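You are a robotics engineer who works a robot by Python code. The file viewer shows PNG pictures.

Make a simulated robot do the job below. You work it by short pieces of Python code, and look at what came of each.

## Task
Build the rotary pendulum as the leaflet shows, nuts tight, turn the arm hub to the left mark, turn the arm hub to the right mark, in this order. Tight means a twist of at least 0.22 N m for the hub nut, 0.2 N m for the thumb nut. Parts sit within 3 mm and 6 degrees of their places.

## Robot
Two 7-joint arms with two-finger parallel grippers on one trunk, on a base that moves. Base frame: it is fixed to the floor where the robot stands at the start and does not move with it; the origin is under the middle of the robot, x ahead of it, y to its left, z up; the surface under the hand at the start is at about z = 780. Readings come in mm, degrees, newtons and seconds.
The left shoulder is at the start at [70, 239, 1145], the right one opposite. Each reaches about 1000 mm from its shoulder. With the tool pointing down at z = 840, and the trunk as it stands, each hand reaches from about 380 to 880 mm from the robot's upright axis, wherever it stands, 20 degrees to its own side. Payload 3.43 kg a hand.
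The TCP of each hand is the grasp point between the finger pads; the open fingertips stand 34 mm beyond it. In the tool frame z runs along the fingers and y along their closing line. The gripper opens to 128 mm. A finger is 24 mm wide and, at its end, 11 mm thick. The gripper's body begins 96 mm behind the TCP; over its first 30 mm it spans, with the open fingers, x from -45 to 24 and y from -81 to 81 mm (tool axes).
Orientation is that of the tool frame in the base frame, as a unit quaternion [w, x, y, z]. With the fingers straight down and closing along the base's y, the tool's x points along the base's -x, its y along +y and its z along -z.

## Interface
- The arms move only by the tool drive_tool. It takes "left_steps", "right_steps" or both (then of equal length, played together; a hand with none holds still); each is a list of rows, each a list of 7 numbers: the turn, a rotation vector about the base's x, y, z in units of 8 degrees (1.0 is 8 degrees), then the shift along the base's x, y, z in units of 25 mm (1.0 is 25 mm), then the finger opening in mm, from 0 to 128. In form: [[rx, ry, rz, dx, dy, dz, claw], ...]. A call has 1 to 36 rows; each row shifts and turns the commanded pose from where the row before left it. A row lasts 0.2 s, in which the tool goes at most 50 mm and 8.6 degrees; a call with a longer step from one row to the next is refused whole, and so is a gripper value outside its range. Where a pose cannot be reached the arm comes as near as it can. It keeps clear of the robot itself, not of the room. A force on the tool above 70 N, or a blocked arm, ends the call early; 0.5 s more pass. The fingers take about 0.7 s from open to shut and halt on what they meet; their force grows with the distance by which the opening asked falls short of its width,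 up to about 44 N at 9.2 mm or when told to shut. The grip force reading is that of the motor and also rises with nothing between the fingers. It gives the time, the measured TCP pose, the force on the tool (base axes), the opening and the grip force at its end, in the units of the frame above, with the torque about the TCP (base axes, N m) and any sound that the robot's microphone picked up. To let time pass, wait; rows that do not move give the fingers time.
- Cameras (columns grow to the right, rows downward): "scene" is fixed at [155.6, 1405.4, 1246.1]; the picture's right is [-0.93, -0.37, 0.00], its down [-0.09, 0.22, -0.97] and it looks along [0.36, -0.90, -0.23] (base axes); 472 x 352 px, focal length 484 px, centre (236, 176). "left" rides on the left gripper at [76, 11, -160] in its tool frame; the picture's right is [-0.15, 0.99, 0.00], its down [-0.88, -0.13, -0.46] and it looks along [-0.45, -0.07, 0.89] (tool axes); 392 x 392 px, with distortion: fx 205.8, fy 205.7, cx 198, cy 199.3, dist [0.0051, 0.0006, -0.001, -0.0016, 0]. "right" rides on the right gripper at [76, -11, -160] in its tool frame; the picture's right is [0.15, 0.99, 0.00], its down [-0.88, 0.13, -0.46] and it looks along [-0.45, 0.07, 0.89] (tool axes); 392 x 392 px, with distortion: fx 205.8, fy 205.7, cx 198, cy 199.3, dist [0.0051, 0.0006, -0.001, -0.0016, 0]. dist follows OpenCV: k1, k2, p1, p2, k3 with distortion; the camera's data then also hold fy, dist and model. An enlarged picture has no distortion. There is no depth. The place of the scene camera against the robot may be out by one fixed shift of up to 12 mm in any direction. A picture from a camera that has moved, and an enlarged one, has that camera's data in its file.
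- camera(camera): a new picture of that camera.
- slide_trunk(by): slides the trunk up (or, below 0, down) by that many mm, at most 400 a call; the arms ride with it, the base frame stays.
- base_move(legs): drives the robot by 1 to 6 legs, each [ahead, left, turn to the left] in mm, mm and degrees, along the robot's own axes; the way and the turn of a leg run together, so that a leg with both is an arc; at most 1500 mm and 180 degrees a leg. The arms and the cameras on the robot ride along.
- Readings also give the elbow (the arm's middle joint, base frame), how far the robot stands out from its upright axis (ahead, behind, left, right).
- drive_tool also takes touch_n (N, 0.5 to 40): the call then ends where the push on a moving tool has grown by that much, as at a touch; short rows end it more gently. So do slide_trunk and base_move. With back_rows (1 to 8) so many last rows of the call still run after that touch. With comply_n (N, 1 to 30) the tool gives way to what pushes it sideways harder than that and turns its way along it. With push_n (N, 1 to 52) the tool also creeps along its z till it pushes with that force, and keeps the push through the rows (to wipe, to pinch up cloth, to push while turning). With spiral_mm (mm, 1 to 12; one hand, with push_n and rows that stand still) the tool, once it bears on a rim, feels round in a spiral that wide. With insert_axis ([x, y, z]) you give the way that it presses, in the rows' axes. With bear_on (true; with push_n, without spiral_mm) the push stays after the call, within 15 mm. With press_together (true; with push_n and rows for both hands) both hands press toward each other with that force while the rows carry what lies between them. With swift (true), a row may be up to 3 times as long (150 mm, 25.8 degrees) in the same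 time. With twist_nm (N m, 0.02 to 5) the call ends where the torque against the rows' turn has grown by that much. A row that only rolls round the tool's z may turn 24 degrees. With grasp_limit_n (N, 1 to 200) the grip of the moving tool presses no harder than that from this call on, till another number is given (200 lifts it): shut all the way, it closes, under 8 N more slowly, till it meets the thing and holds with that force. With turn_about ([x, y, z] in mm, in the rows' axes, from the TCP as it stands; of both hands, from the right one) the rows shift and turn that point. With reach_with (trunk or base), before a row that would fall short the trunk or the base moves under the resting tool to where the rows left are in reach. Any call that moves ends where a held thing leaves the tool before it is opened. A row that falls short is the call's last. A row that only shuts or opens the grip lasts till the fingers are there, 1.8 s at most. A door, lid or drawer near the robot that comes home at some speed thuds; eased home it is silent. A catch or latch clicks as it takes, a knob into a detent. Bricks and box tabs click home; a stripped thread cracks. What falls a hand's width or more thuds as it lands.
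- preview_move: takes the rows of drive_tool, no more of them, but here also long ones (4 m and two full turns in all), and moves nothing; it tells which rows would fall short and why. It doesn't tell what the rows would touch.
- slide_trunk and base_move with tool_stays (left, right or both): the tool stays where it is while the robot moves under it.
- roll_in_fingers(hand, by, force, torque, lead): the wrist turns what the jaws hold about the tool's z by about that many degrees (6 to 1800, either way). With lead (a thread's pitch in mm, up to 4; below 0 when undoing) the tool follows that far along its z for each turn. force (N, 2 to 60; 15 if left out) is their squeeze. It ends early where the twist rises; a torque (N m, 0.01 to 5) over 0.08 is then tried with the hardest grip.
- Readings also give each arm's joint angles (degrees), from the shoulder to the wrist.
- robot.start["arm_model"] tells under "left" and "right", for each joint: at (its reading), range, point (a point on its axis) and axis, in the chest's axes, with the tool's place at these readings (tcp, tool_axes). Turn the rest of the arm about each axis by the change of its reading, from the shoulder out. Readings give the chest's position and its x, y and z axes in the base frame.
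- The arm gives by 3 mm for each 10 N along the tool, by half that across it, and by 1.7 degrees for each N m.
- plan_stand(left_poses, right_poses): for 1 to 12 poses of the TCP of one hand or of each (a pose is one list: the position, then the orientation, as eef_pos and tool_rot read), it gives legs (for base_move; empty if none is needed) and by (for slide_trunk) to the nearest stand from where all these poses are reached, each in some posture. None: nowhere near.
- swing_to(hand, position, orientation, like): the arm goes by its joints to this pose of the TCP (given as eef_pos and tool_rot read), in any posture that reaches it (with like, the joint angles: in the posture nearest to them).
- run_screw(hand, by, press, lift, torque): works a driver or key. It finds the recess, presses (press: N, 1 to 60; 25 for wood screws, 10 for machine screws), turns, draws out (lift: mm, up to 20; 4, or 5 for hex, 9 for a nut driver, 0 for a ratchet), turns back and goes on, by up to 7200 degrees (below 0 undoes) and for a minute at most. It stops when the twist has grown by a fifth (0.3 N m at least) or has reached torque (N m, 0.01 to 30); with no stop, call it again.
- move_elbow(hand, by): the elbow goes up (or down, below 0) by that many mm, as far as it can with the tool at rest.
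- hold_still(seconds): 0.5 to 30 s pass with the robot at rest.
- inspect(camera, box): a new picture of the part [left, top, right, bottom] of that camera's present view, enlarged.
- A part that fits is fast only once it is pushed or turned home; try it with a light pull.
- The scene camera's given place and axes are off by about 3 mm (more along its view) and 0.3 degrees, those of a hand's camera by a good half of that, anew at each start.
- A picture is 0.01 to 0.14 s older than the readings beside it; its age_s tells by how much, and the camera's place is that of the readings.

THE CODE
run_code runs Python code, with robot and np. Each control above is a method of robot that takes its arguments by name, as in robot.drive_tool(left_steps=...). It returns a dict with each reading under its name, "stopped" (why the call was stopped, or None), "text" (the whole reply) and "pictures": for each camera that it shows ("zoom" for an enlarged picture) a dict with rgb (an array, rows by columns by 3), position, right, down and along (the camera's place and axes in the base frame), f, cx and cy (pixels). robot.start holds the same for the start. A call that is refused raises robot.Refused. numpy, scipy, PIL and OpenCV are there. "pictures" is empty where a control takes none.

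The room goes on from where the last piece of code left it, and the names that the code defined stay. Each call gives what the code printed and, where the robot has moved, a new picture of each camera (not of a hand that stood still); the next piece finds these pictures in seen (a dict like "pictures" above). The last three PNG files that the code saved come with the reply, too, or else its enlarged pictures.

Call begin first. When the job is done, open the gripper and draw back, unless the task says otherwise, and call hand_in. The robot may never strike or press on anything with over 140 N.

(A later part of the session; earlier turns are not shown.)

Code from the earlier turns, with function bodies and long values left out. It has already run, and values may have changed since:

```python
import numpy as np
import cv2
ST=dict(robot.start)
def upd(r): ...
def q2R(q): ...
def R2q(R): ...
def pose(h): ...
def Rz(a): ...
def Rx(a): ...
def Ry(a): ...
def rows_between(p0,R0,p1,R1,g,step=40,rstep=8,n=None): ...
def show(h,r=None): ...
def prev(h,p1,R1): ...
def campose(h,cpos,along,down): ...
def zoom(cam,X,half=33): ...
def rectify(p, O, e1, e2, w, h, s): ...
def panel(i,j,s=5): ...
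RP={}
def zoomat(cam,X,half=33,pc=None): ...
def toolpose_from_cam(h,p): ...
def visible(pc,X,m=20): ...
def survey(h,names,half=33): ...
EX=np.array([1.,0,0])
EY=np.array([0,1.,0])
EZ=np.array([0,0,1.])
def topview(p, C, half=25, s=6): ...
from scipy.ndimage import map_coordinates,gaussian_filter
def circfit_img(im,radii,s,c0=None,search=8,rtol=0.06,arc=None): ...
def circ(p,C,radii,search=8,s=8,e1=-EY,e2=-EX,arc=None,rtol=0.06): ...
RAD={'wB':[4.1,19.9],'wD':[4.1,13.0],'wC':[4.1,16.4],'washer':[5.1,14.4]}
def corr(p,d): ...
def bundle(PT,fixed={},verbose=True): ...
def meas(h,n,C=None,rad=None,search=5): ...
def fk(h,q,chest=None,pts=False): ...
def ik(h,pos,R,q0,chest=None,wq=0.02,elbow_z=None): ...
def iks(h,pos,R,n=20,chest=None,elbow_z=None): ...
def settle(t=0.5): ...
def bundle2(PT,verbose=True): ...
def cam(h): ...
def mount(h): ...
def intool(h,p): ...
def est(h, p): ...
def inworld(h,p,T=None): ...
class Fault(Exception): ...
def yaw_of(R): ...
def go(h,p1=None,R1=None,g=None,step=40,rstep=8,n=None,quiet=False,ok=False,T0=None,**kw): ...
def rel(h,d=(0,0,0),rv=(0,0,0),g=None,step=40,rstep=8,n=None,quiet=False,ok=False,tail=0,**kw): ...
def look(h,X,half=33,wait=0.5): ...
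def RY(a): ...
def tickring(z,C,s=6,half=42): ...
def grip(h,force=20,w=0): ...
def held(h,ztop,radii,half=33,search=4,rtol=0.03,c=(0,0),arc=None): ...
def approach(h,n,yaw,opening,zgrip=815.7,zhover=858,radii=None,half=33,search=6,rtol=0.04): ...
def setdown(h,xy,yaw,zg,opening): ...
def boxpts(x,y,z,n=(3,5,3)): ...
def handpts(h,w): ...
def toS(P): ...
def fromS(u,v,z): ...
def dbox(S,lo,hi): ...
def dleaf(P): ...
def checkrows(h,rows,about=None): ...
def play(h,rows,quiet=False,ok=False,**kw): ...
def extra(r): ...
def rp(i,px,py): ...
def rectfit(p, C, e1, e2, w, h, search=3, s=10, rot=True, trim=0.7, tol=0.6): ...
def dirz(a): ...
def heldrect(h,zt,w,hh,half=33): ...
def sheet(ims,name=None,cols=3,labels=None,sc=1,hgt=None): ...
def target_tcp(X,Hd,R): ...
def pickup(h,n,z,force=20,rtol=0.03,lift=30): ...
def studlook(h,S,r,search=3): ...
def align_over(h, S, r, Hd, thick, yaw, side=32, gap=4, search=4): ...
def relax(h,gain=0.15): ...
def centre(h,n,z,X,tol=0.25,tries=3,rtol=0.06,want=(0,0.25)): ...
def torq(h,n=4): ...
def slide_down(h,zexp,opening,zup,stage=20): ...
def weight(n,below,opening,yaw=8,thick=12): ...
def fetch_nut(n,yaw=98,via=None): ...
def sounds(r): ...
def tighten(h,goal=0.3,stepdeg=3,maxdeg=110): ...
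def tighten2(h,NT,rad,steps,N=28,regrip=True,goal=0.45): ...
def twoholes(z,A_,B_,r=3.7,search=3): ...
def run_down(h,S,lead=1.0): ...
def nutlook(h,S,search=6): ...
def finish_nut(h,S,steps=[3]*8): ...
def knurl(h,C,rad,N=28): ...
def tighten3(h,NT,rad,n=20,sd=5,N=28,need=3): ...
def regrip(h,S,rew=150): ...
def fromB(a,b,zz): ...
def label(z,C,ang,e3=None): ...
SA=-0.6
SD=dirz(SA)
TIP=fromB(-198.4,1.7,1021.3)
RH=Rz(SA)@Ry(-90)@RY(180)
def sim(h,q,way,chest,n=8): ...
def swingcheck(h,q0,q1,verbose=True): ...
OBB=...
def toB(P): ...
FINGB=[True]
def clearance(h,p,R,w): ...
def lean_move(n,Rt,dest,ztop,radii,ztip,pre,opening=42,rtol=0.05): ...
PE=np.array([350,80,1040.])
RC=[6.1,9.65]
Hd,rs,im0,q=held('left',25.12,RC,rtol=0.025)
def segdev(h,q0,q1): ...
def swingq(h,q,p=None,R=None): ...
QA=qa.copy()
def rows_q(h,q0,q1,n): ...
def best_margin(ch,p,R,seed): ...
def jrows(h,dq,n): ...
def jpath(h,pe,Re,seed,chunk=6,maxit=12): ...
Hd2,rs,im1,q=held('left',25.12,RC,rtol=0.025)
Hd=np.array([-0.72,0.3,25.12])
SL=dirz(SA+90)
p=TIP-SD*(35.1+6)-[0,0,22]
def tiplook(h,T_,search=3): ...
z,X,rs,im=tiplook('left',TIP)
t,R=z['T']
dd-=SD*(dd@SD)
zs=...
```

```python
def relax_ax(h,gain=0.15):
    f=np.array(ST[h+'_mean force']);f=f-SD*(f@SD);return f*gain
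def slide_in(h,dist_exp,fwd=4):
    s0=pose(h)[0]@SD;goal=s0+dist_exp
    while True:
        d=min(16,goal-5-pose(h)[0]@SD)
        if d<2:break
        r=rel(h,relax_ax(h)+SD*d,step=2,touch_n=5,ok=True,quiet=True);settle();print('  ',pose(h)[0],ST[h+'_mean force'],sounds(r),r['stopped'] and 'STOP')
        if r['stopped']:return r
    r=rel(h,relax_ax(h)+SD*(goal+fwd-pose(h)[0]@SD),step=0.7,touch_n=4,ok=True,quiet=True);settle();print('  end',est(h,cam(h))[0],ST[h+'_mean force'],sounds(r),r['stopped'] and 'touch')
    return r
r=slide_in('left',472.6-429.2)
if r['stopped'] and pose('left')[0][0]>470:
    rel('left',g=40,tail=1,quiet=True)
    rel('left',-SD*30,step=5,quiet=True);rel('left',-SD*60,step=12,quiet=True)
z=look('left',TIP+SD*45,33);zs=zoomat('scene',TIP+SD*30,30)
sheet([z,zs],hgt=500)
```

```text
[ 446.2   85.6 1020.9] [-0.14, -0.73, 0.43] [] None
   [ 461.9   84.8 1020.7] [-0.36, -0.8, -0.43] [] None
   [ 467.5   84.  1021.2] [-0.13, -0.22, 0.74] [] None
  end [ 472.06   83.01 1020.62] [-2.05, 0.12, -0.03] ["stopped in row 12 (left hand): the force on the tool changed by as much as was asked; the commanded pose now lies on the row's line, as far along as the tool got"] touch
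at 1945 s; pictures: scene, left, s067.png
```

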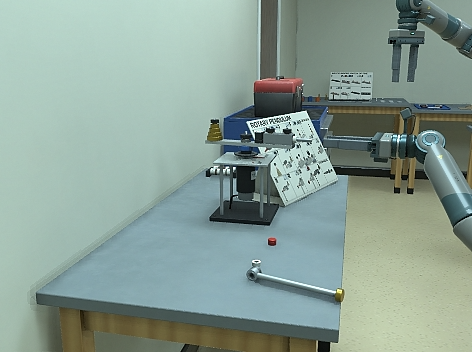

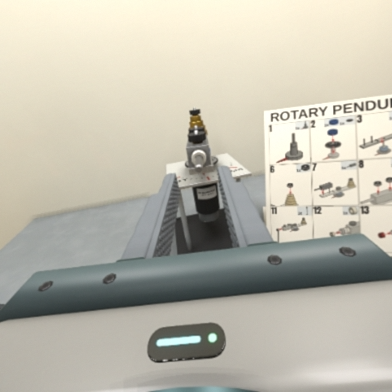

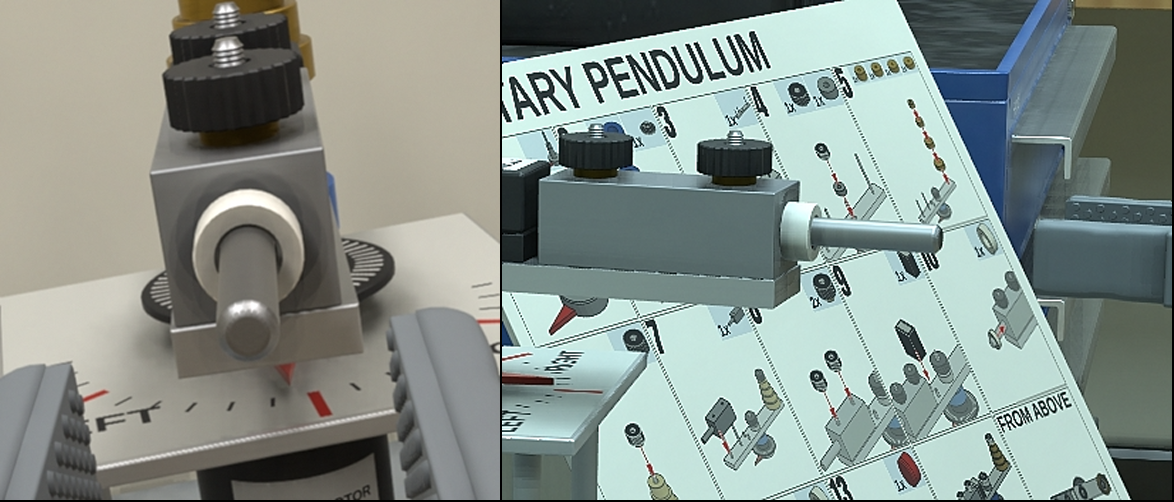

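```python
FINGB[0]=True
OBB['shaft']=((-199,-9,1009),(-145,12,1031))
go('left',[350,110,1050],RH,step=12,quiet=True)
RPD=Rz(SA)@np.array([[0,-1,0],[0,0,-1],[1,0,0.]]);print(RPD,np.linalg.det(RPD))
PP=TIP+SD*25+SL*28-[0,0,42]
ch=(np.array(ST['chest position']),np.array(ST['chest axes']).T)
way=[([437,505,815],RY(171)),([437,480,1020],RY(171)),([400,330,1040],RPD),(PP-SD*60,RPD),(PP,RPD)]
print('normal');q,e=ik('left',np.array([437,505,900.]),RY(171),[90,60,-95,95,-90,80,30],wq=0.03);sim('left',q,way,ch)
print('flipped');q,e=ik('left',np.array([437,505,900.]),RY(171),[90,60,-95,95,90,-80,-150],wq=0.03);sim('left',q,way,ch)
print(ST['left_joint angles'])
```

```text
[[ 0.   -1.   -0.01]
 [ 0.    0.01 -1.  ]
 [ 1.    0.    0.  ]] 0.9999999999999997
normal
   [437 505 815] [ 76.  55. -99.  73. -91.  68.   9.] err 0.0 margin 47 elbow [ 130.  571. 1176.]
   [ 437  480 1020] [ 94.  59. -95.  83. -87.  89.  15.] err 0.0 margin 26 elbow [ 116.  587. 1260.]
   [ 400  330 1040] [  53.   59.  -63.   72.  -13.   81. -101.] err 0.0 margin 34 elbow [  73.  590. 1111.]
   [420. 111. 978.] [  51.   44.  -68.   82.  -19.   56. -102.] err 0.0 margin 59 elbow [ 135.  511. 1048.]
   [480. 111. 978.] [  56.   37.  -68.   67.  -19.   64. -102.] err 0.0 margin 51 elbow [ 175.  468. 1052.]
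flipped
   [437 505 815] [  76.   55.  -99.   73.   89.  -68. -171.] err 0.0 margin 1 elbow [ 130.  570. 1176.]
   [ 437  480 1020] [  94.   59.  -95.   83.   93.  -89. -165.] err 0.0 margin 7 elbow [ 116.  587. 1260.]
   [ 400  330 1040] [  93.   56. -134.   72.   23.   83. -128.] err 90.7 margin 13 elbow [ 128.  578. 1237.]
   [420. 111. 978.] [  85.   41. -127.   82.   32.   60. -138.] err 0.0 margin 20 elbow [ 209.  494. 1195.]
   [480. 111. 978.] [  83.   34. -126.   67.   32.   67. -133.] err 0.0 margin 21 elbow [ 235.  453. 1183.]
[10.2, 15.4, -41.6, 140.2, -41.0, -68.5, -139.1]
at 1946 s; pictures: scene, left
```

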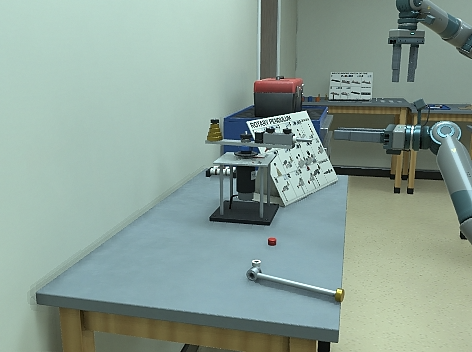

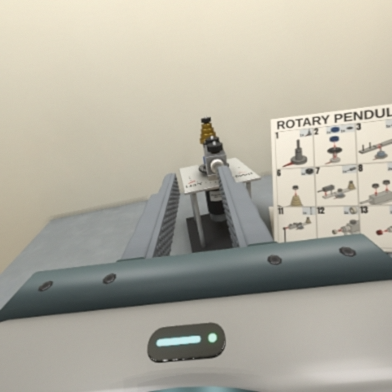

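```python
qc=np.array(ST['left_joint angles'])
rel('left',g=60,quiet=True)
q1=qc+(QA-qc)*0.4
print(q1.round(0),fk('left',q1)[0],np.round(segdev('left',qc,q1)),round(swingcheck('left',qc,q1,False)),np.round(segdev('left',q1,QA)),round(swingcheck('left',q1,QA,False)))
try:
    swingq('left',q1)
    swingq('left',QA,np.array([330,250,1000.]),RY(180))
except robot.Refused as ex_: print('refused',ex_)
```

```text
[ 43.  29. -63. 131. -61.  -7. -56.] [ 242.27  -93.81 1202.52] [67.  0.] 73 [125.  18.] 106
left t 1950.8 pos [ 243.5  -93.7 1202.4] z [ 0.18 -0.87  0.46] y [-0.98 -0.14  0.12] F [-0.4, -1.5, 0.4] T [-0.01, -0.01, 0.0] w 60.0 gf 0.0 stop None
[79.9, 32.0, -106.8, 132.0, -79.4, -44.9, -28.6] [240.5, 439.7, 1167.9]
left t 1955.3 pos [ 329.7  251.4 1000.3] z [-0.  0. -1.] y [-0. -1. -0.] F [0.9, -0.2, -0.6] T [0.0, 0.0, -0.02] w 60.0 gf 0.2 stop None
[94.6, 50.3, -96.3, 117.9, -88.8, 86.2, 67.4] [166.5, 548.4, 1258.5]
at 1955 s; pictures: scene, left
```

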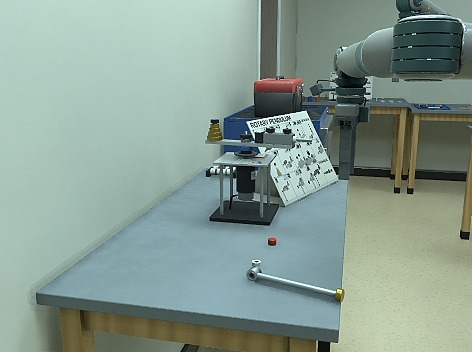

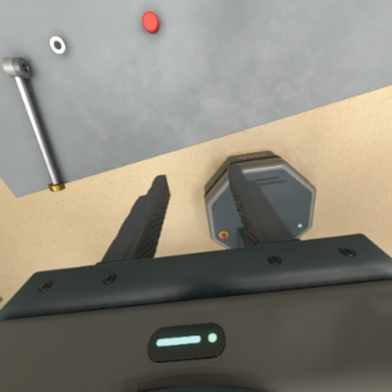

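```python
PV=[];PH=np.array([481,499,793.])
for pos,yaw in(([440,505,900],171),([470,500,900],81),([470,500,900],261)):
    if yaw==261: go('left',pos,RY(171),step=20,quiet=True)
    go('left',pos,RY(yaw),step=20,quiet=True)
    PV.append((look('left',PH-dirz(-9)*15,36),look('left',[390,513,793],110,0)))
OP=PH-dirz(-9)*70+dirz(81)*25
sheet([rectify(z[0],OP,dirz(-9),-dirz(81),95,50,10) for z in PV]+[rectify(PV[1][1],OP-dirz(-9)*150,dirz(-9),-dirz(81),245,50,4)],cols=2)
print([z[0]['position'] for z in PV])
```

```text
[array([ 514.05,  481.82, 1057.84]), array([ 450.49,  426.98, 1059.74]), array([ 492.76,  573.74, 1059.23])]
at 1969 s; pictures: scene, left, s068.png
```

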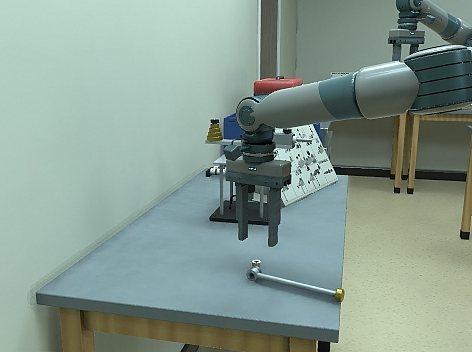

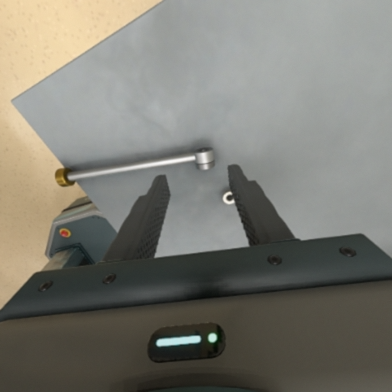

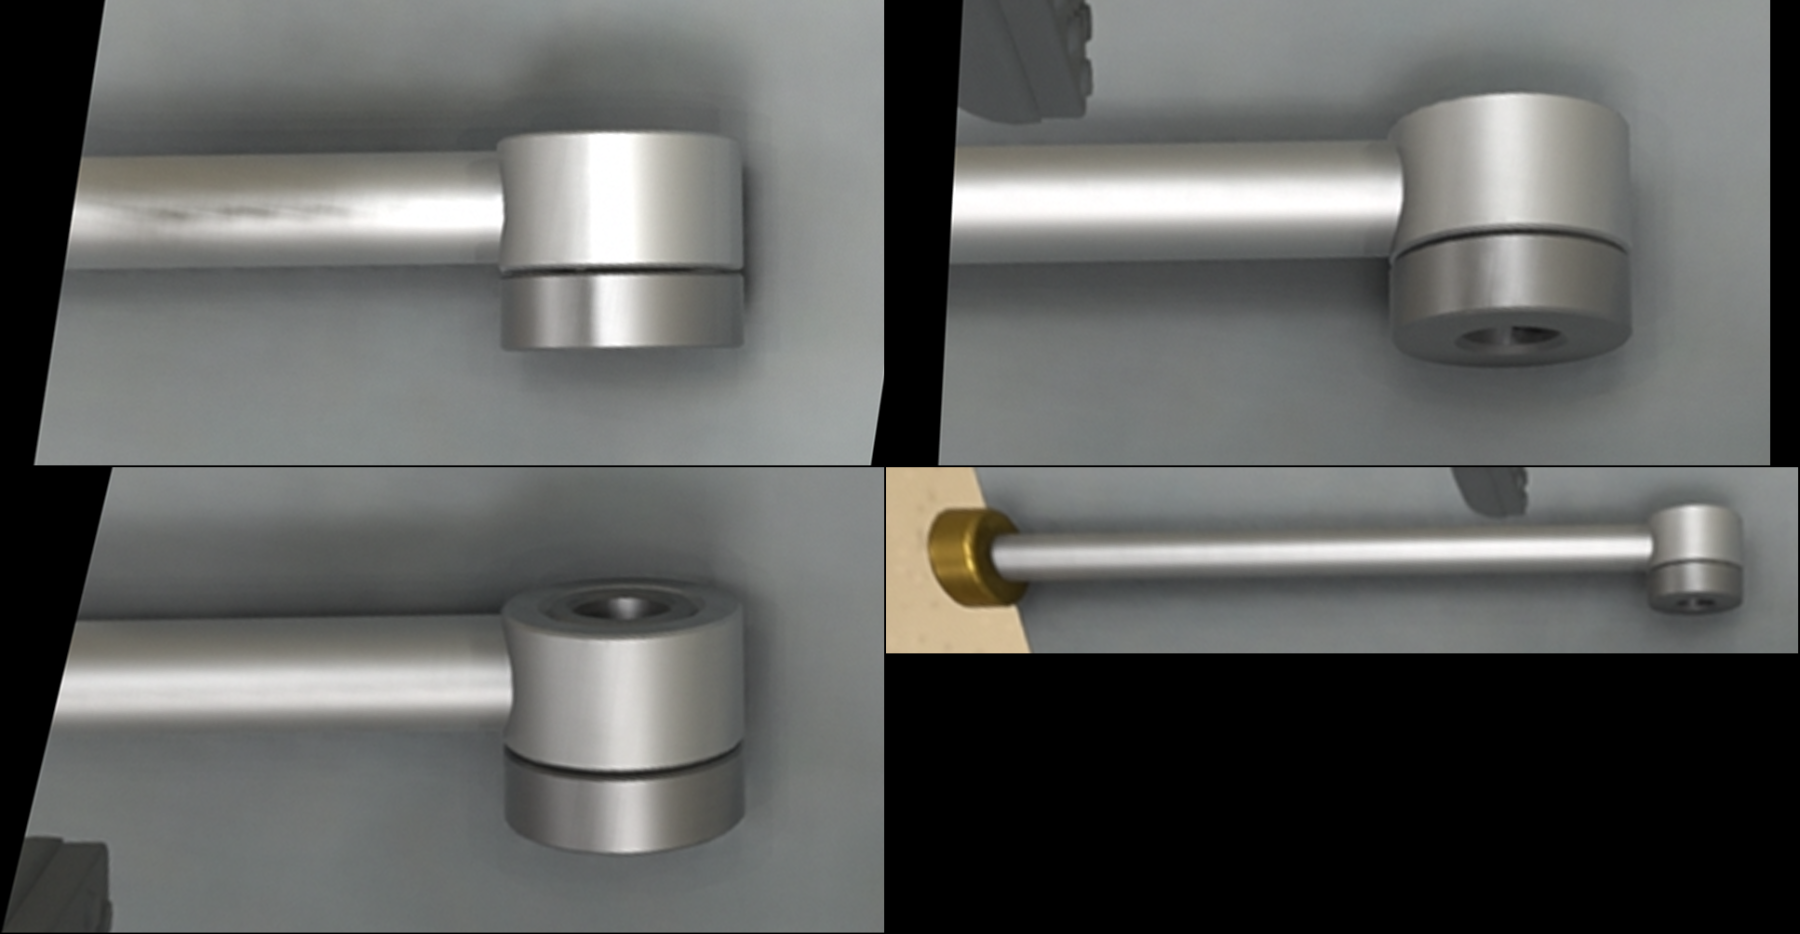

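```python
PJ=np.array([478.4,502.2,793.]);PDIR=dirz(-8.1)
G=PJ-PDIR*60
go('left',[440,505,900],RY(171.9),step=20,quiet=True,g=38)
go('left',[G[0],G[1],850],RY(171.9),step=10,quiet=True)
def rodfit(p,C,e1,e2,L=24,w=12,s=10):
    im=rectify(p,np.array(C)-e1*L/2-e2*12,e1,e2,L,24,s).astype(float).mean(-1)
    out=[]
    for cols in(slice(0,60),slice(im.shape[1]-60,None)):
        pr=gaussian_filter(np.sqrt(im[:,cols].mean(1)),1.2,order=1);n=int(w*s)
        best=max((abs(pr[i])**.5+abs(pr[i+k])**.5,i+k/2,k) for k in range(n-4,n+5) for i in range(20,len(pr)-k-20))
        out.append((best[1]/s-12,best[2]/s))
    return out
z=look('left',G+PDIR*30,50);t,R=z['T']
print(rodfit(z,G+PDIR*25,PDIR,dirz(81.9),40),t,yaw_of(R))
im=rectify(z,G-PDIR*20+dirz(81.9)*25,PDIR,-dirz(81.9),110,50,10)
cv2.line(im,(0,250),(1100,250),(255,0,255),1);cv2.line(im,(800,0),(800,500),(255,0,255),1)
sheet([im])
```

```text
[(-0.15000000000000036, 12.1), (-0.15000000000000036, 12.1)] [419.41 510.4  849.86] 172.1891285759398
at 1975 s; pictures: scene, left, s069.png
```

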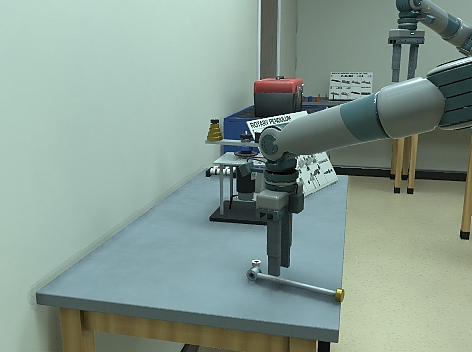

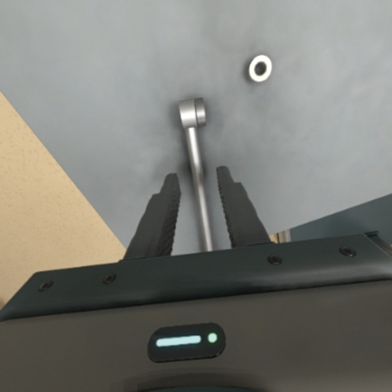

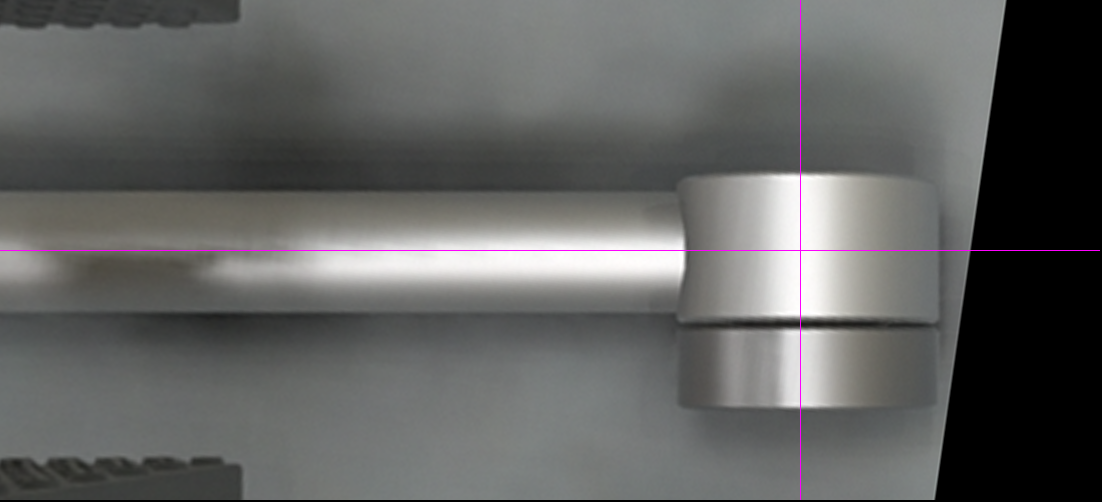

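```python
go('left',[G[0],G[1],815.8],RY(171.9),T0=z['T'],step=4,touch_n=4,quiet=True)
z=look('left',G+PDIR*30,50);t,R=z['T'];print(t,yaw_of(R),rodfit(z,G+PDIR*25,PDIR,dirz(81.9),40));ztp=t[2]-793
zs0=zoomat('scene',G-PDIR*35,55)
grip('left',200)
def heldpend(zt):
    pc=cam('left');t,R=pose('left');q=intool('left',zoomat('left',t+R@np.array([45,0,zt]),40,pc))
    im=rectify(q,np.array([10,-25,zt]),EX,EY,80,50,12)
    g=np.sqrt(im.astype(float).mean(-1))
    pr=np.abs(gaussian_filter(g[int(34*12):int(39*12)].mean(0),1.2,order=1))
    best=max((pr[i]**.5+pr[i+k]**.5,i+k/2,k) for k in range(295,335) for i in range(300,len(pr)-k-5))
    return 10+best[1]/12,best[2]/12,im,q
a0=heldpend(ztp);print(a0[:2])
rel('left',[0,0,25],step=4,tail=2);print(ST['left_mean force'],ST['left_torque'])
a1=heldpend(ztp);print(a1[:2])
zs1=zoomat('scene',G-PDIR*35,55)
sheet([a0[2],a1[2],zs0,zs1],hgt=500,cols=2)
```

```text
[419.4  510.41 815.37] 171.6009793362519 [(0.1999999999999993, 12.2), (0.15000000000000036, 12.1)]
left t 1978.2 pos [419.2 510.1 815.6] z [ 0. -0. -1.] y [-0.15 -0.99 -0.  ] F [0.0, 1.5, 0.2] T [-0.02, 0.04, 0.03] w 10.8 gf 43.8 stop None
(63.083333333333336, 27.0)
left t 1980.1 pos [419.6 512.1 841.8] z [ 0. -0. -1.] y [-0.15 -0.99 -0.  ] F [-0.6, 0.0, -1.8] T [0.01, -0.03, 0.0] w 10.8 gf 43.9 stop None
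[0.0, 0.13, -1.49] [0.01, -0.03, 0.0]
(60.708333333333336, 27.583333333333332)
at 1980 s; pictures: scene, left, s070.png
```

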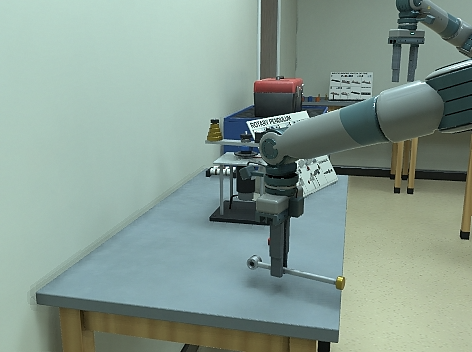

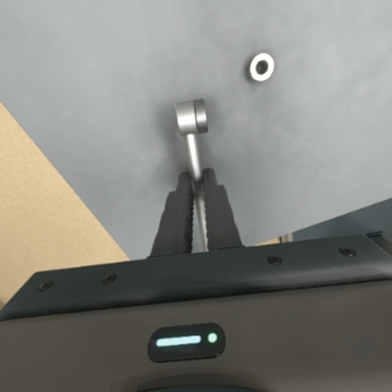

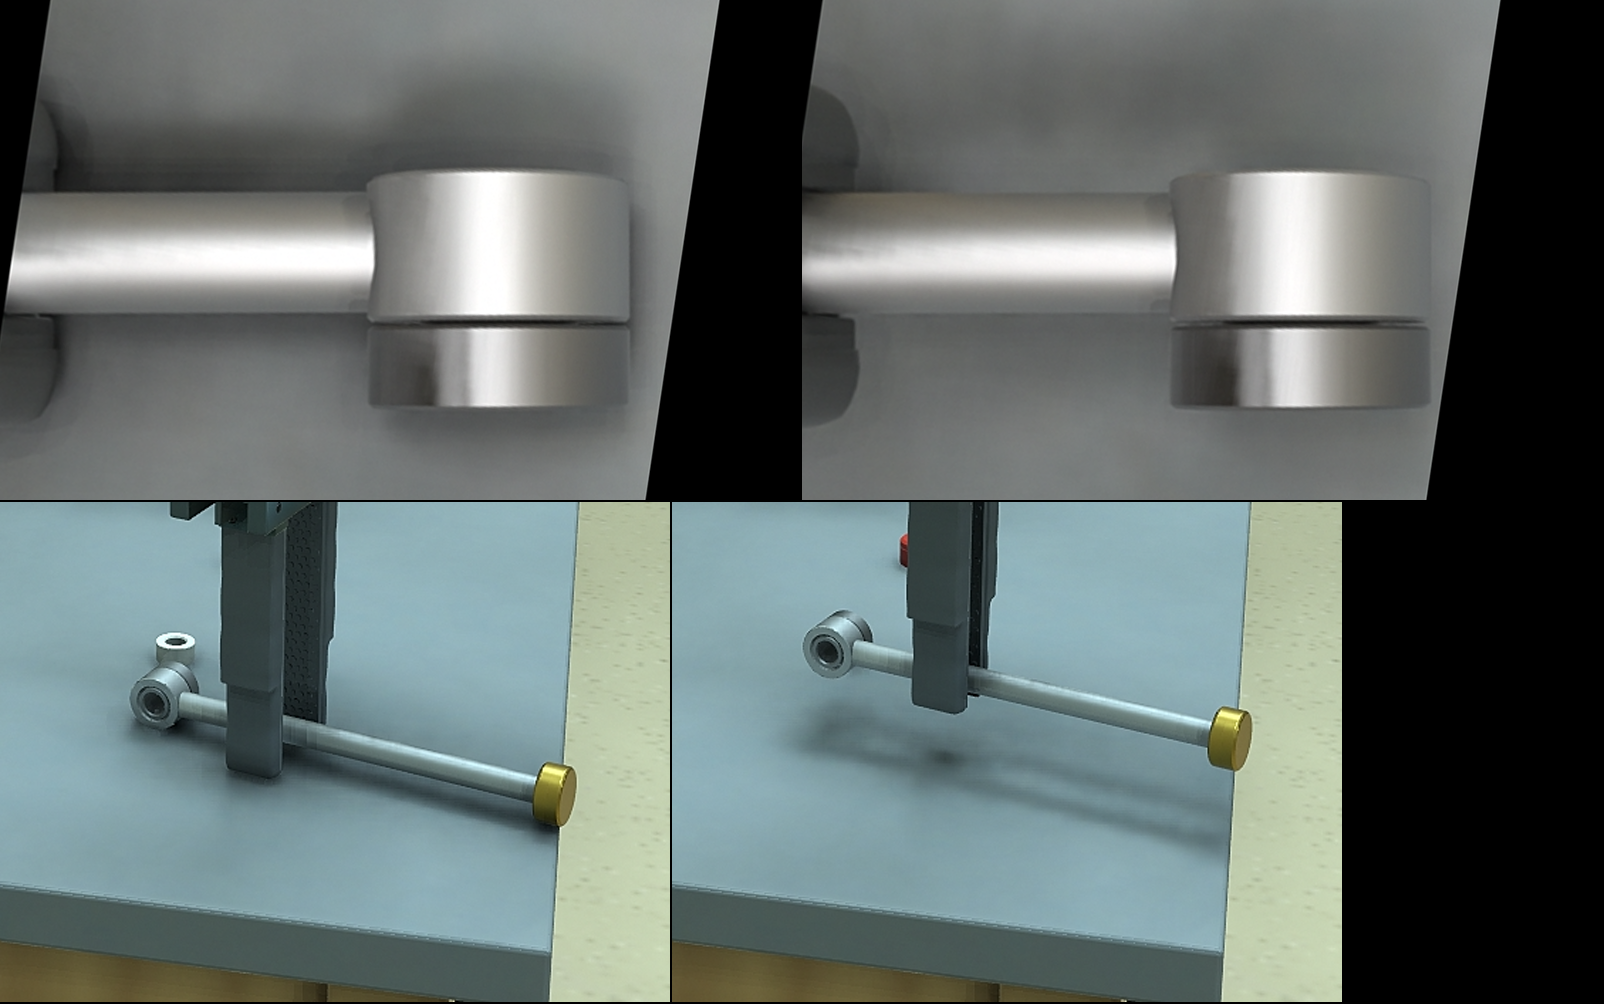

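```python
HP=np.array([59.9,-7.7,22.6])   # middle of the hub's inner face, in the tool frame
go('left',[425,490,1020],RY(171.9),step=15,quiet=True)
prev('left',[390,330,1020],RPD)
go('left',[390,330,1020],RPD,step=15,rstep=4);print(ST['left_joint angles'],ST['left_elbow'])
p=TIP-SD*45-RPD@HP;print(p)
go('left',p+SL*70+[0,0,10],RPD,step=12,quiet=True)
go('left',p,RPD,step=6,touch_n=4);print(ST['left_joint angles'],ST['left_elbow'])
settle();a1=heldpend(22.6)
zs1=zoomat('scene',TIP-[0,0,80],60)
sheet([a1[2],zs1],hgt=500)
```

```text
every row is in reach
left t 1989.3 pos [ 388.6  330.9 1018.8] z [-0.01 -1.   -0.  ] y [-1.    0.01  0.  ] F [-0.3, 0.6, -1.7] T [0.04, 0.0, 0.02] w 10.8 gf 44.0 stop None
[53.8, 61.2, -68.4, 74.4, -10.7, 79.1, -105.0] [61.7, 600.9, 1115.8]
[401.87 105.96 960.1 ]
left t 1995.8 pos [402.1 105.8 961.9] z [-0.01 -1.   -0.  ] y [-1.    0.01  0.  ] F [0.3, 0.3, -1.6] T [0.03, 0.0, -0.02] w 10.8 gf 44.1 stop None
[51.3, 45.3, -71.7, 85.5, -16.5, 52.8, -105.4] [128.2, 521.4, 1048.6]
at 1996 s; pictures: scene, left, s071.png
```

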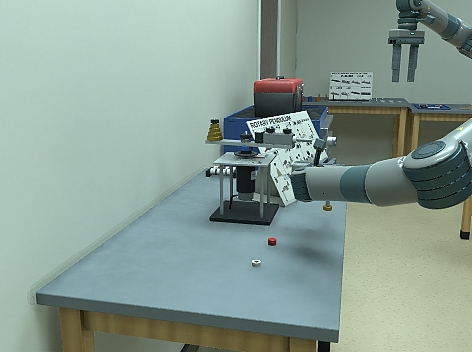

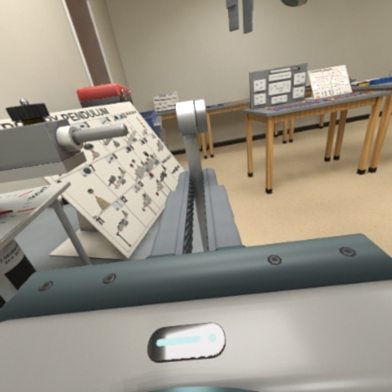

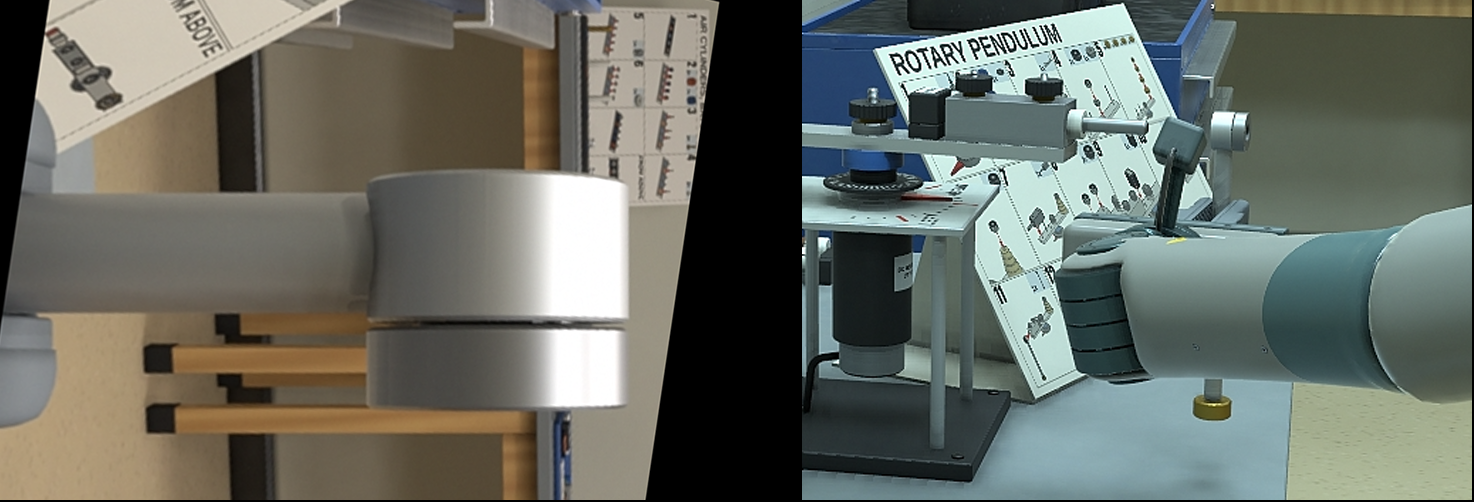

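```python
go('right',[400,-120,1180],RY(-10),g=110,step=25,quiet=True)
go('right',[465,90,1125],RY(SA),step=15);print(ST['right_joint angles'],ST['right_elbow'])
rel('left',SD*37,step=4,touch_n=3,quiet=True)
def twoviews():
    zl=look('left',TIP,45);zr_=look('right',TIP,42,0)
    a=rectify(zl,TIP-SD*45+EZ*20,SD,-EZ,105,40,14)
    b=rectify(zr_,TIP-SD*45+SL*20,SD,-SL,105,40,14)
    return zl,zr_,a,b
TIP=np.array([454.3,82.6,1019.8])
zl,zr_,a,b=twoviews();sheet([a,b],cols=1)
```

```text
right t 2003.3 pos [ 464.5   89.5 1125.5] z [ 0.01  0.   -1.  ] y [0.02 1.   0.  ] F [0.4, -0.5, 0.4] T [0.0, 0.0, -0.01] w 109.7 gf 0.0 stop None
[101.2, -0.5, -88.8, 64.6, -80.8, 95.4, -113.6] [289.2, -205.2, 1325.9]
at 2007 s; pictures: scene, right, left, s072.png
```

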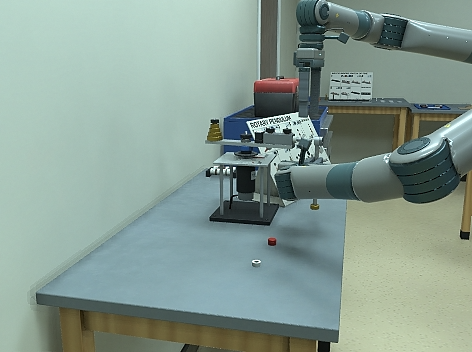

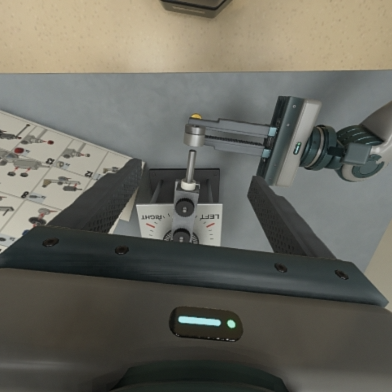

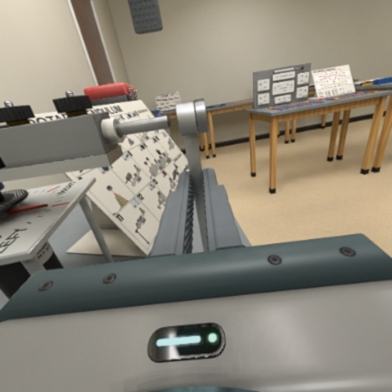

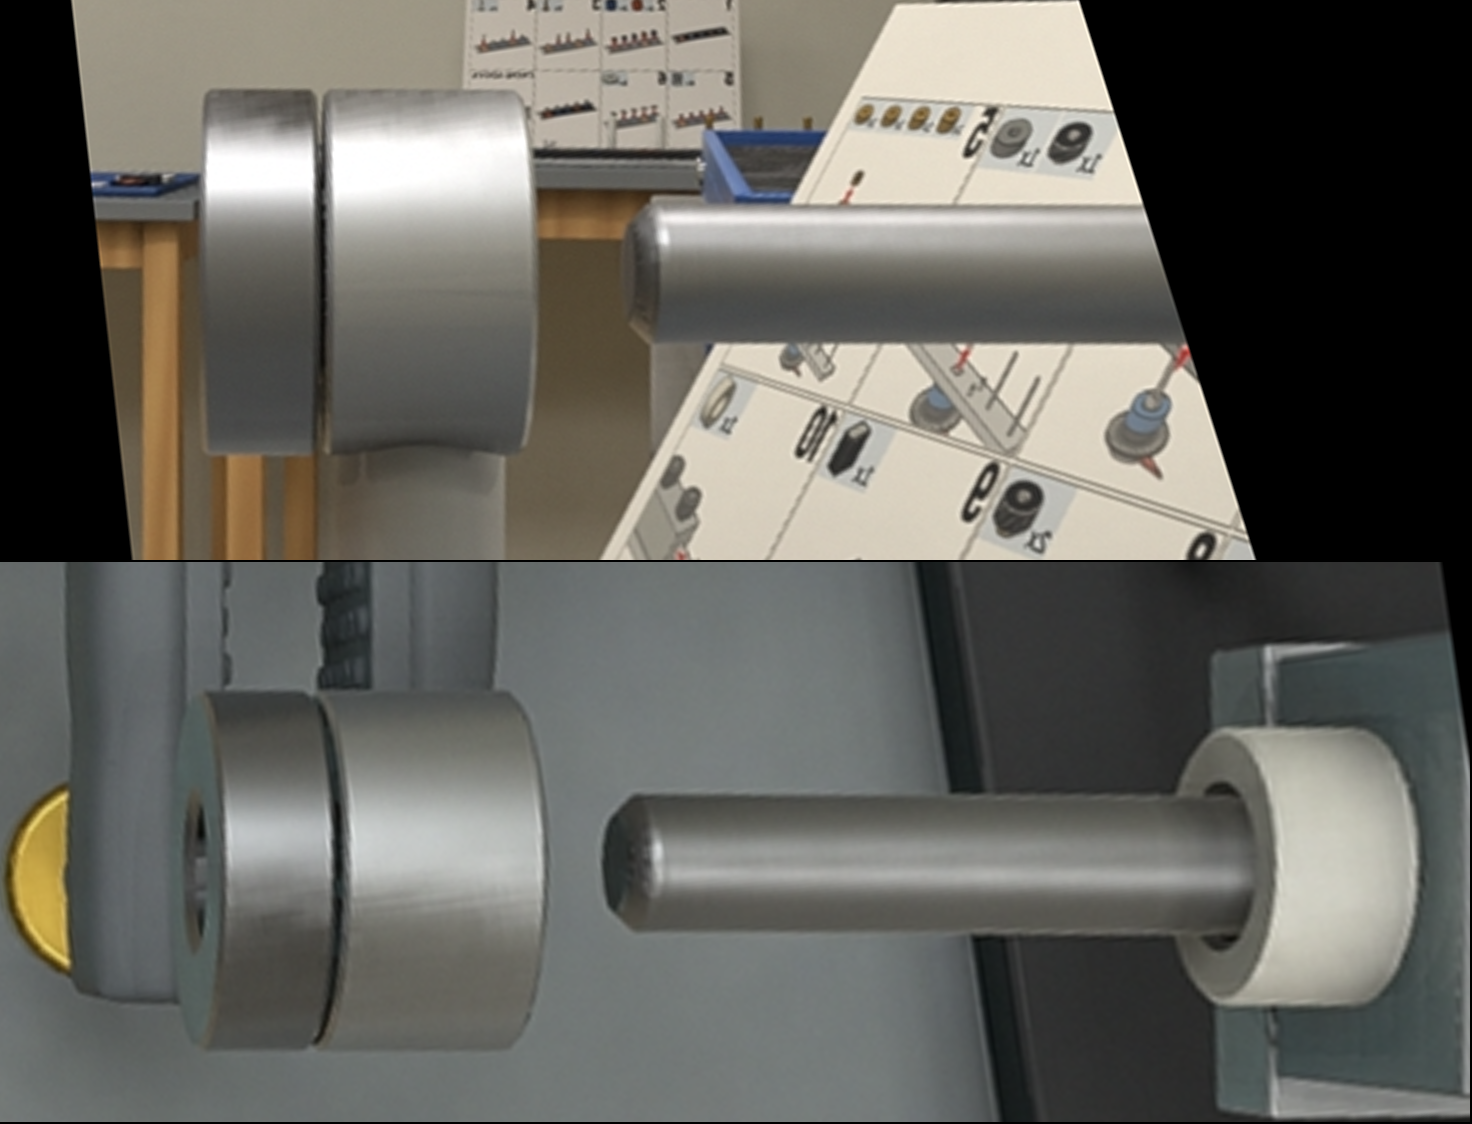

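```python
FINGB[0]=False
rel('left',SL*0.45+SD*3,step=1.5,quiet=True)
r=rel('left',SD*14,step=0.8,touch_n=2.5,ok=True);settle();print(ST['left_mean force'])
F0=np.array([0,0,-1.5])
def relax_ax(h,gain=0.15):
    f=np.array(ST[h+'_mean force'])-F0;f=f-SD*(f@SD);return f*gain
if not r['stopped']:
    r=slide_in('left',51-17)
zl,zr_,a,b=twoviews();sheet([a,b],cols=1,sc=0.7)
```

```text
left t 2011.6 pos [456.3 105.6 960.3] z [-0.01 -1.   -0.  ] y [-1.    0.01  0.  ] F [-0.3, -0.3, -1.1] T [0.08, 0.01, 0.01] w 10.8 gf 43.5 stop None
[0.11, 0.22, -1.6]
   [473.8 106.1 960.1] [0.17, -0.05, -1.2] [] None
   [485.  106.1 960.9] [-0.07, 0.52, -1.77] [] None
  end [491.11 106.51 960.88] [-2.06, 0.63, -0.97] ['heard: snap', "stopped in row 11 (left hand): the force on the tool changed by as much as was asked; the commanded pose now lies on the row's line, as far along as the tool got"] touch
at 2021 s; pictures: scene, left, s073.png
```

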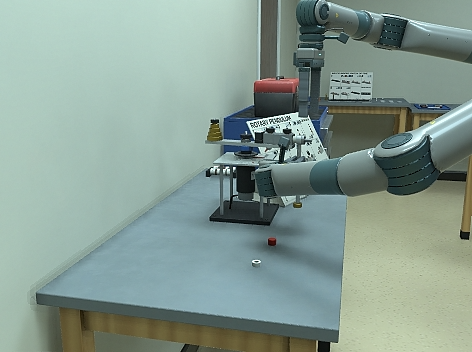

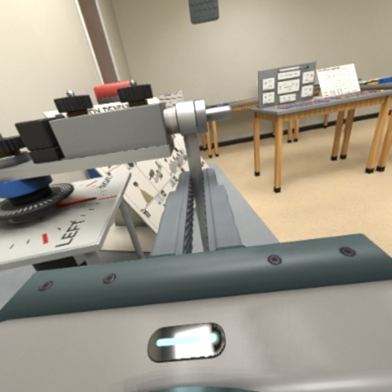

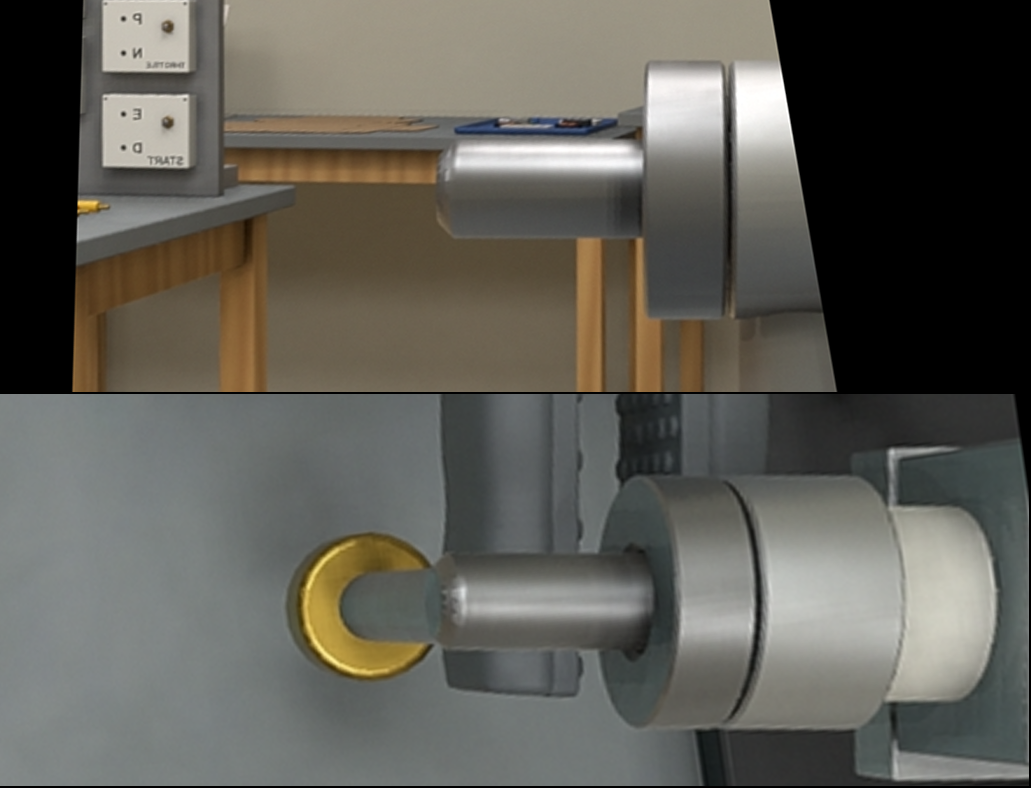

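```python
rel('left',[0,0,-0.3],quiet=True)
rel('left',g=34,tail=2,quiet=True)
rel('left',SL*25,step=4,quiet=True);rel('left',SL*70,step=12,quiet=True)
z=look('left',TIP+SD*30,40)
a=rectify(z,TIP-SD*20+EZ*45,SD,-EZ,110,80,10)
zr_=look('right',TIP+SD*25,36,0);b=rectify(zr_,TIP-SD*20+SL*20,SD,-SL,110,40,10)
sheet([a,b],cols=1)
OBB['pend']=((-179,-13,815),(-153,15,1034));FINGB[0]=True
go('right',[400,-120,1190],RY(-10),g=64,step=25,quiet=True)
go('right',[250,-430,1200],RY(-40),step=25,quiet=True)
```

```text
at 2033 s; pictures: scene, right, left, s074.png
```

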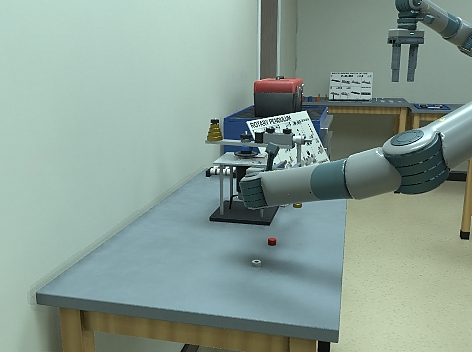

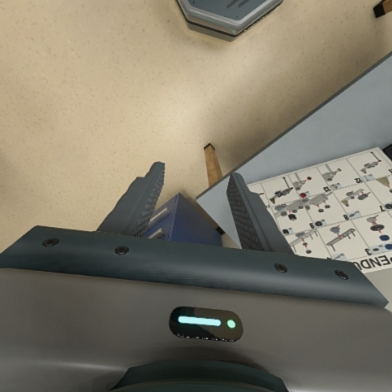

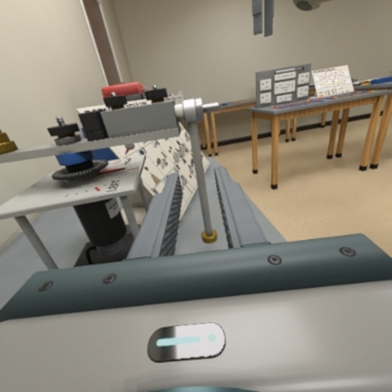

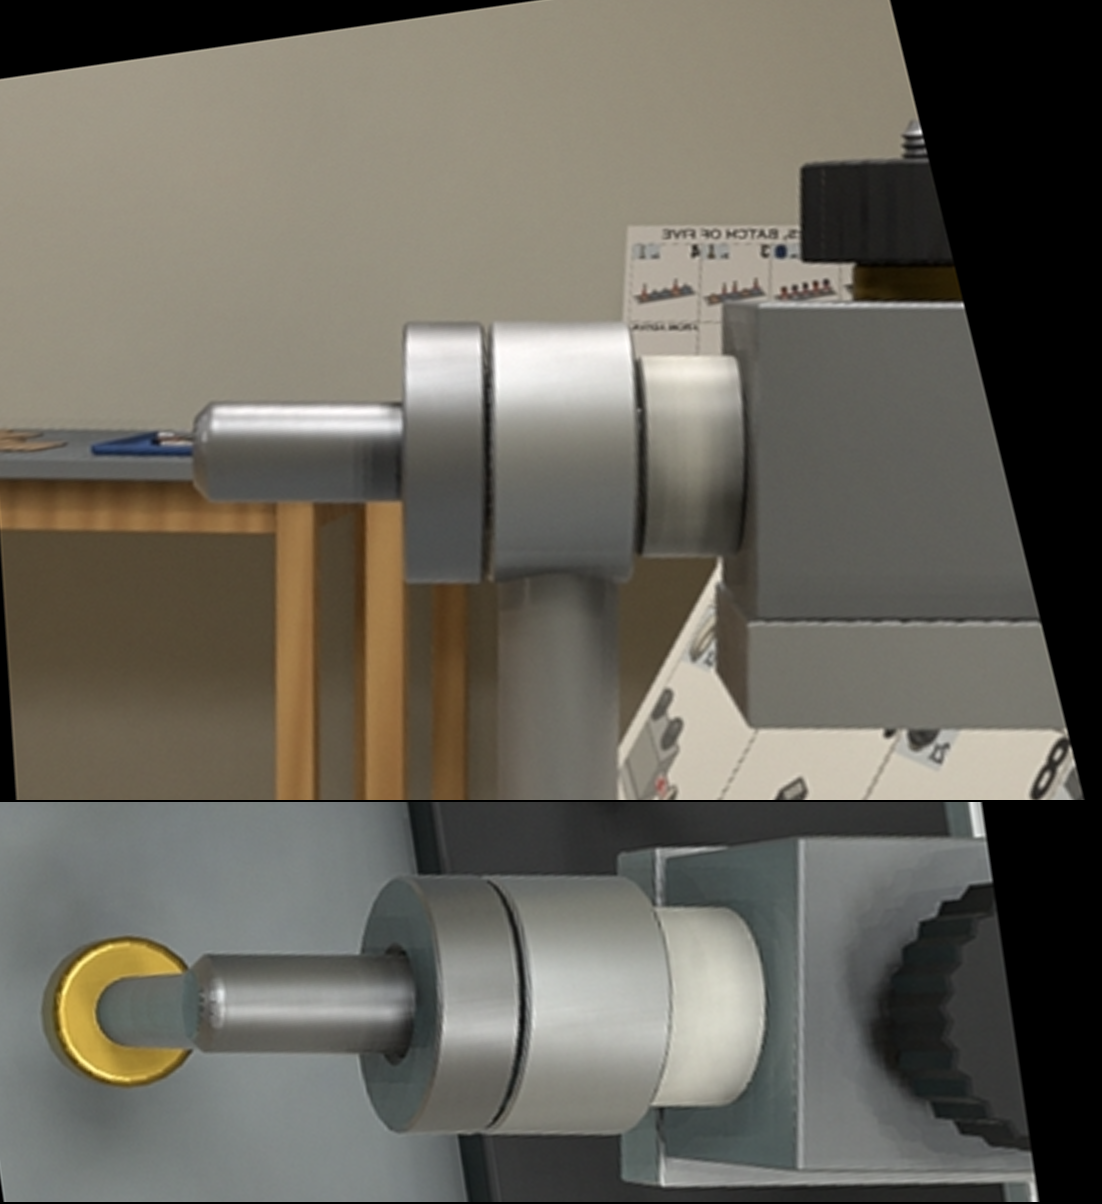

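```python
go('left',[440,280,1000],RPD,step=15,quiet=True,g=60)
go('left',[330,250,1090],RPD,step=15,quiet=True)
qc=np.array(ST['left_joint angles']);print(qc)
QF,e=ik('left',np.array([380,330,1030.]),RY(185),[90,55,-95,105,90,-88,-125],wq=0.05);print(QF.round(0),e)
print(np.round(segdev('left',qc,QF)),round(swingcheck('left',qc,QF)))
ch=(np.array(ST['chest position']),np.array(ST['chest axes']).T)
sim('left',QF,[([496,431,815],RY(185)),([400,330,1000],RY(185)),([360,130,1040],RH)],ch,n=10)
```

```text
[ 54.1  68.3 -66.4 100.   -9.9  61.2 -98.9]
[  94.   55.  -92.  106.   93.  -90. -124.] 0.003234440112711025
  clear 135 dev 213 sink 9 [[328.0, 251.0, 1091.0], [438.0, 243.0, 1145.0], [525.0, 263.0, 1154.0], [568.0, 287.0, 1120.0], [553.0, 302.0, 1066.0], [484.0, 313.0, 1026.0], [380.0, 330.0, 1030.0]]
[213.   8.] 135
   [496 431 815] [  76.   44.  -96.   65.   88.  -71. -154.] err 0.0 margin 18 elbow [ 187.  515. 1160.]
   [ 400  330 1000] [  92.   53.  -93.  102.   91.  -88. -126.] err 0.0 margin 27 elbow [ 153.  561. 1249.]
   [ 360  130 1040] [  69.   34. -111.  139.  -33. -109.  -82.] err 0.0 margin 5 elbow [ 213.  453. 1101.]
at 2038 s; pictures: scene, left
```

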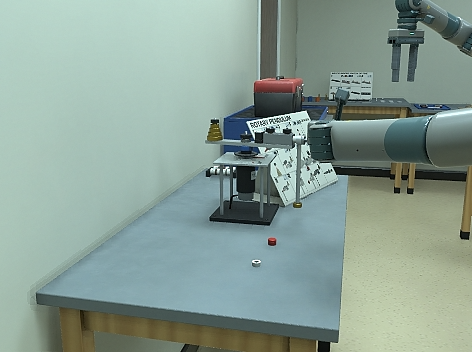

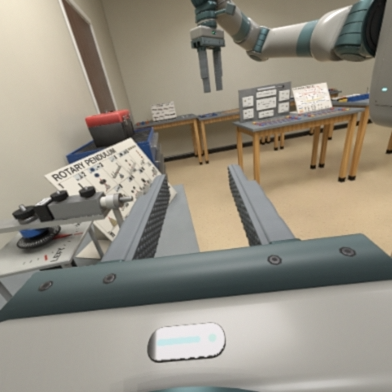

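```python
QF,e=ik('left',np.array([480,340,1030.]),RY(190),[90,55,-95,105,90,-88,-125],wq=0.05);print(QF.round(0),e,np.round(segdev('left',qc,QF)),round(swingcheck('left',qc,QF)))
swingq('left',QF,np.array([480,340,1030.]),RY(190))
def approach_f(n,yaw,opening,**kw):
    C=RP[n];play('left',rows_between(*pose('left'),np.array([C[0],C[1],900.]),RY(yaw),opening,20),quiet=True)
    return approach('left',n,yaw,opening,**kw)
RAD['collarB']=[5.95,9.7]
if ST['left_joint angles'][5]<0:
    z,X,im=approach_f('collarB',190,40,zgrip=815.3,rtol=0.025)
    z,X=centre('left','collarB',z,X,tol=0.4,tries=2,rtol=0.025,want=(0,0.3))
    Hd,im0=pickup('left','collarB',z,force=25,rtol=0.025)
    go('left',[400,330,1000],RY(185),step=20,quiet=True);print(ST['left_joint angles'])
    prev('left',[370,150,1030],RH)
    sheet([im,im0],hgt=400)
```

```text
clear 145 dev 148 sink 16 [[328.0, 251.0, 1091.0], [461.0, 253.0, 1135.0], [568.0, 286.0, 1136.0], [627.0, 323.0, 1098.0], [626.0, 343.0, 1046.0], [570.0, 346.0, 1014.0], [480.0, 340.0, 1030.0]]
[  94.   45.  -92.   83.   93.  -90. -132.] 0.03588175527538337 [163.  17.] 145
left t 2042.8 pos [ 480.4  338.9 1029.6] z [-0. -0. -1.] y [ 0.17 -0.98 -0.  ] F [0.2, -0.5, -0.2] T [0.01, 0.01, 0.02] w 59.8 gf 0.0 stop None
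[94.5, 45.6, -94.2, 84.1, 93.1, -89.2, -131.6] [190.9, 522.6, 1269.9]
collarB hover [496.14 429.33 790.  ] [5.5  9.98] [495.69 429.8  857.95]
collarB near [495.94 429.25 790.  ] [5.77 9.79] [496.65 429.43 834.52]
collarB down [496.17 428.69 790.  ] [5.84 9.71] [496.69 429.22 815.78] in tool [-0.71  0.55 25.78]
  centre [ 0.59  0.33 25.23] 815.2320796068992
  centre [-0.22 -0.06 24.83] 814.8259985027803
collarB held [ 0.08  0.52 24.83] [5.84 9.66] w 18.5 F [-0.07, -0.4, 0.19]
[93.2, 53.5, -94.9, 103.1, 90.9, -87.1, -125.6]
every row is in reach
at 2059 s; pictures: scene, left, s075.png
```

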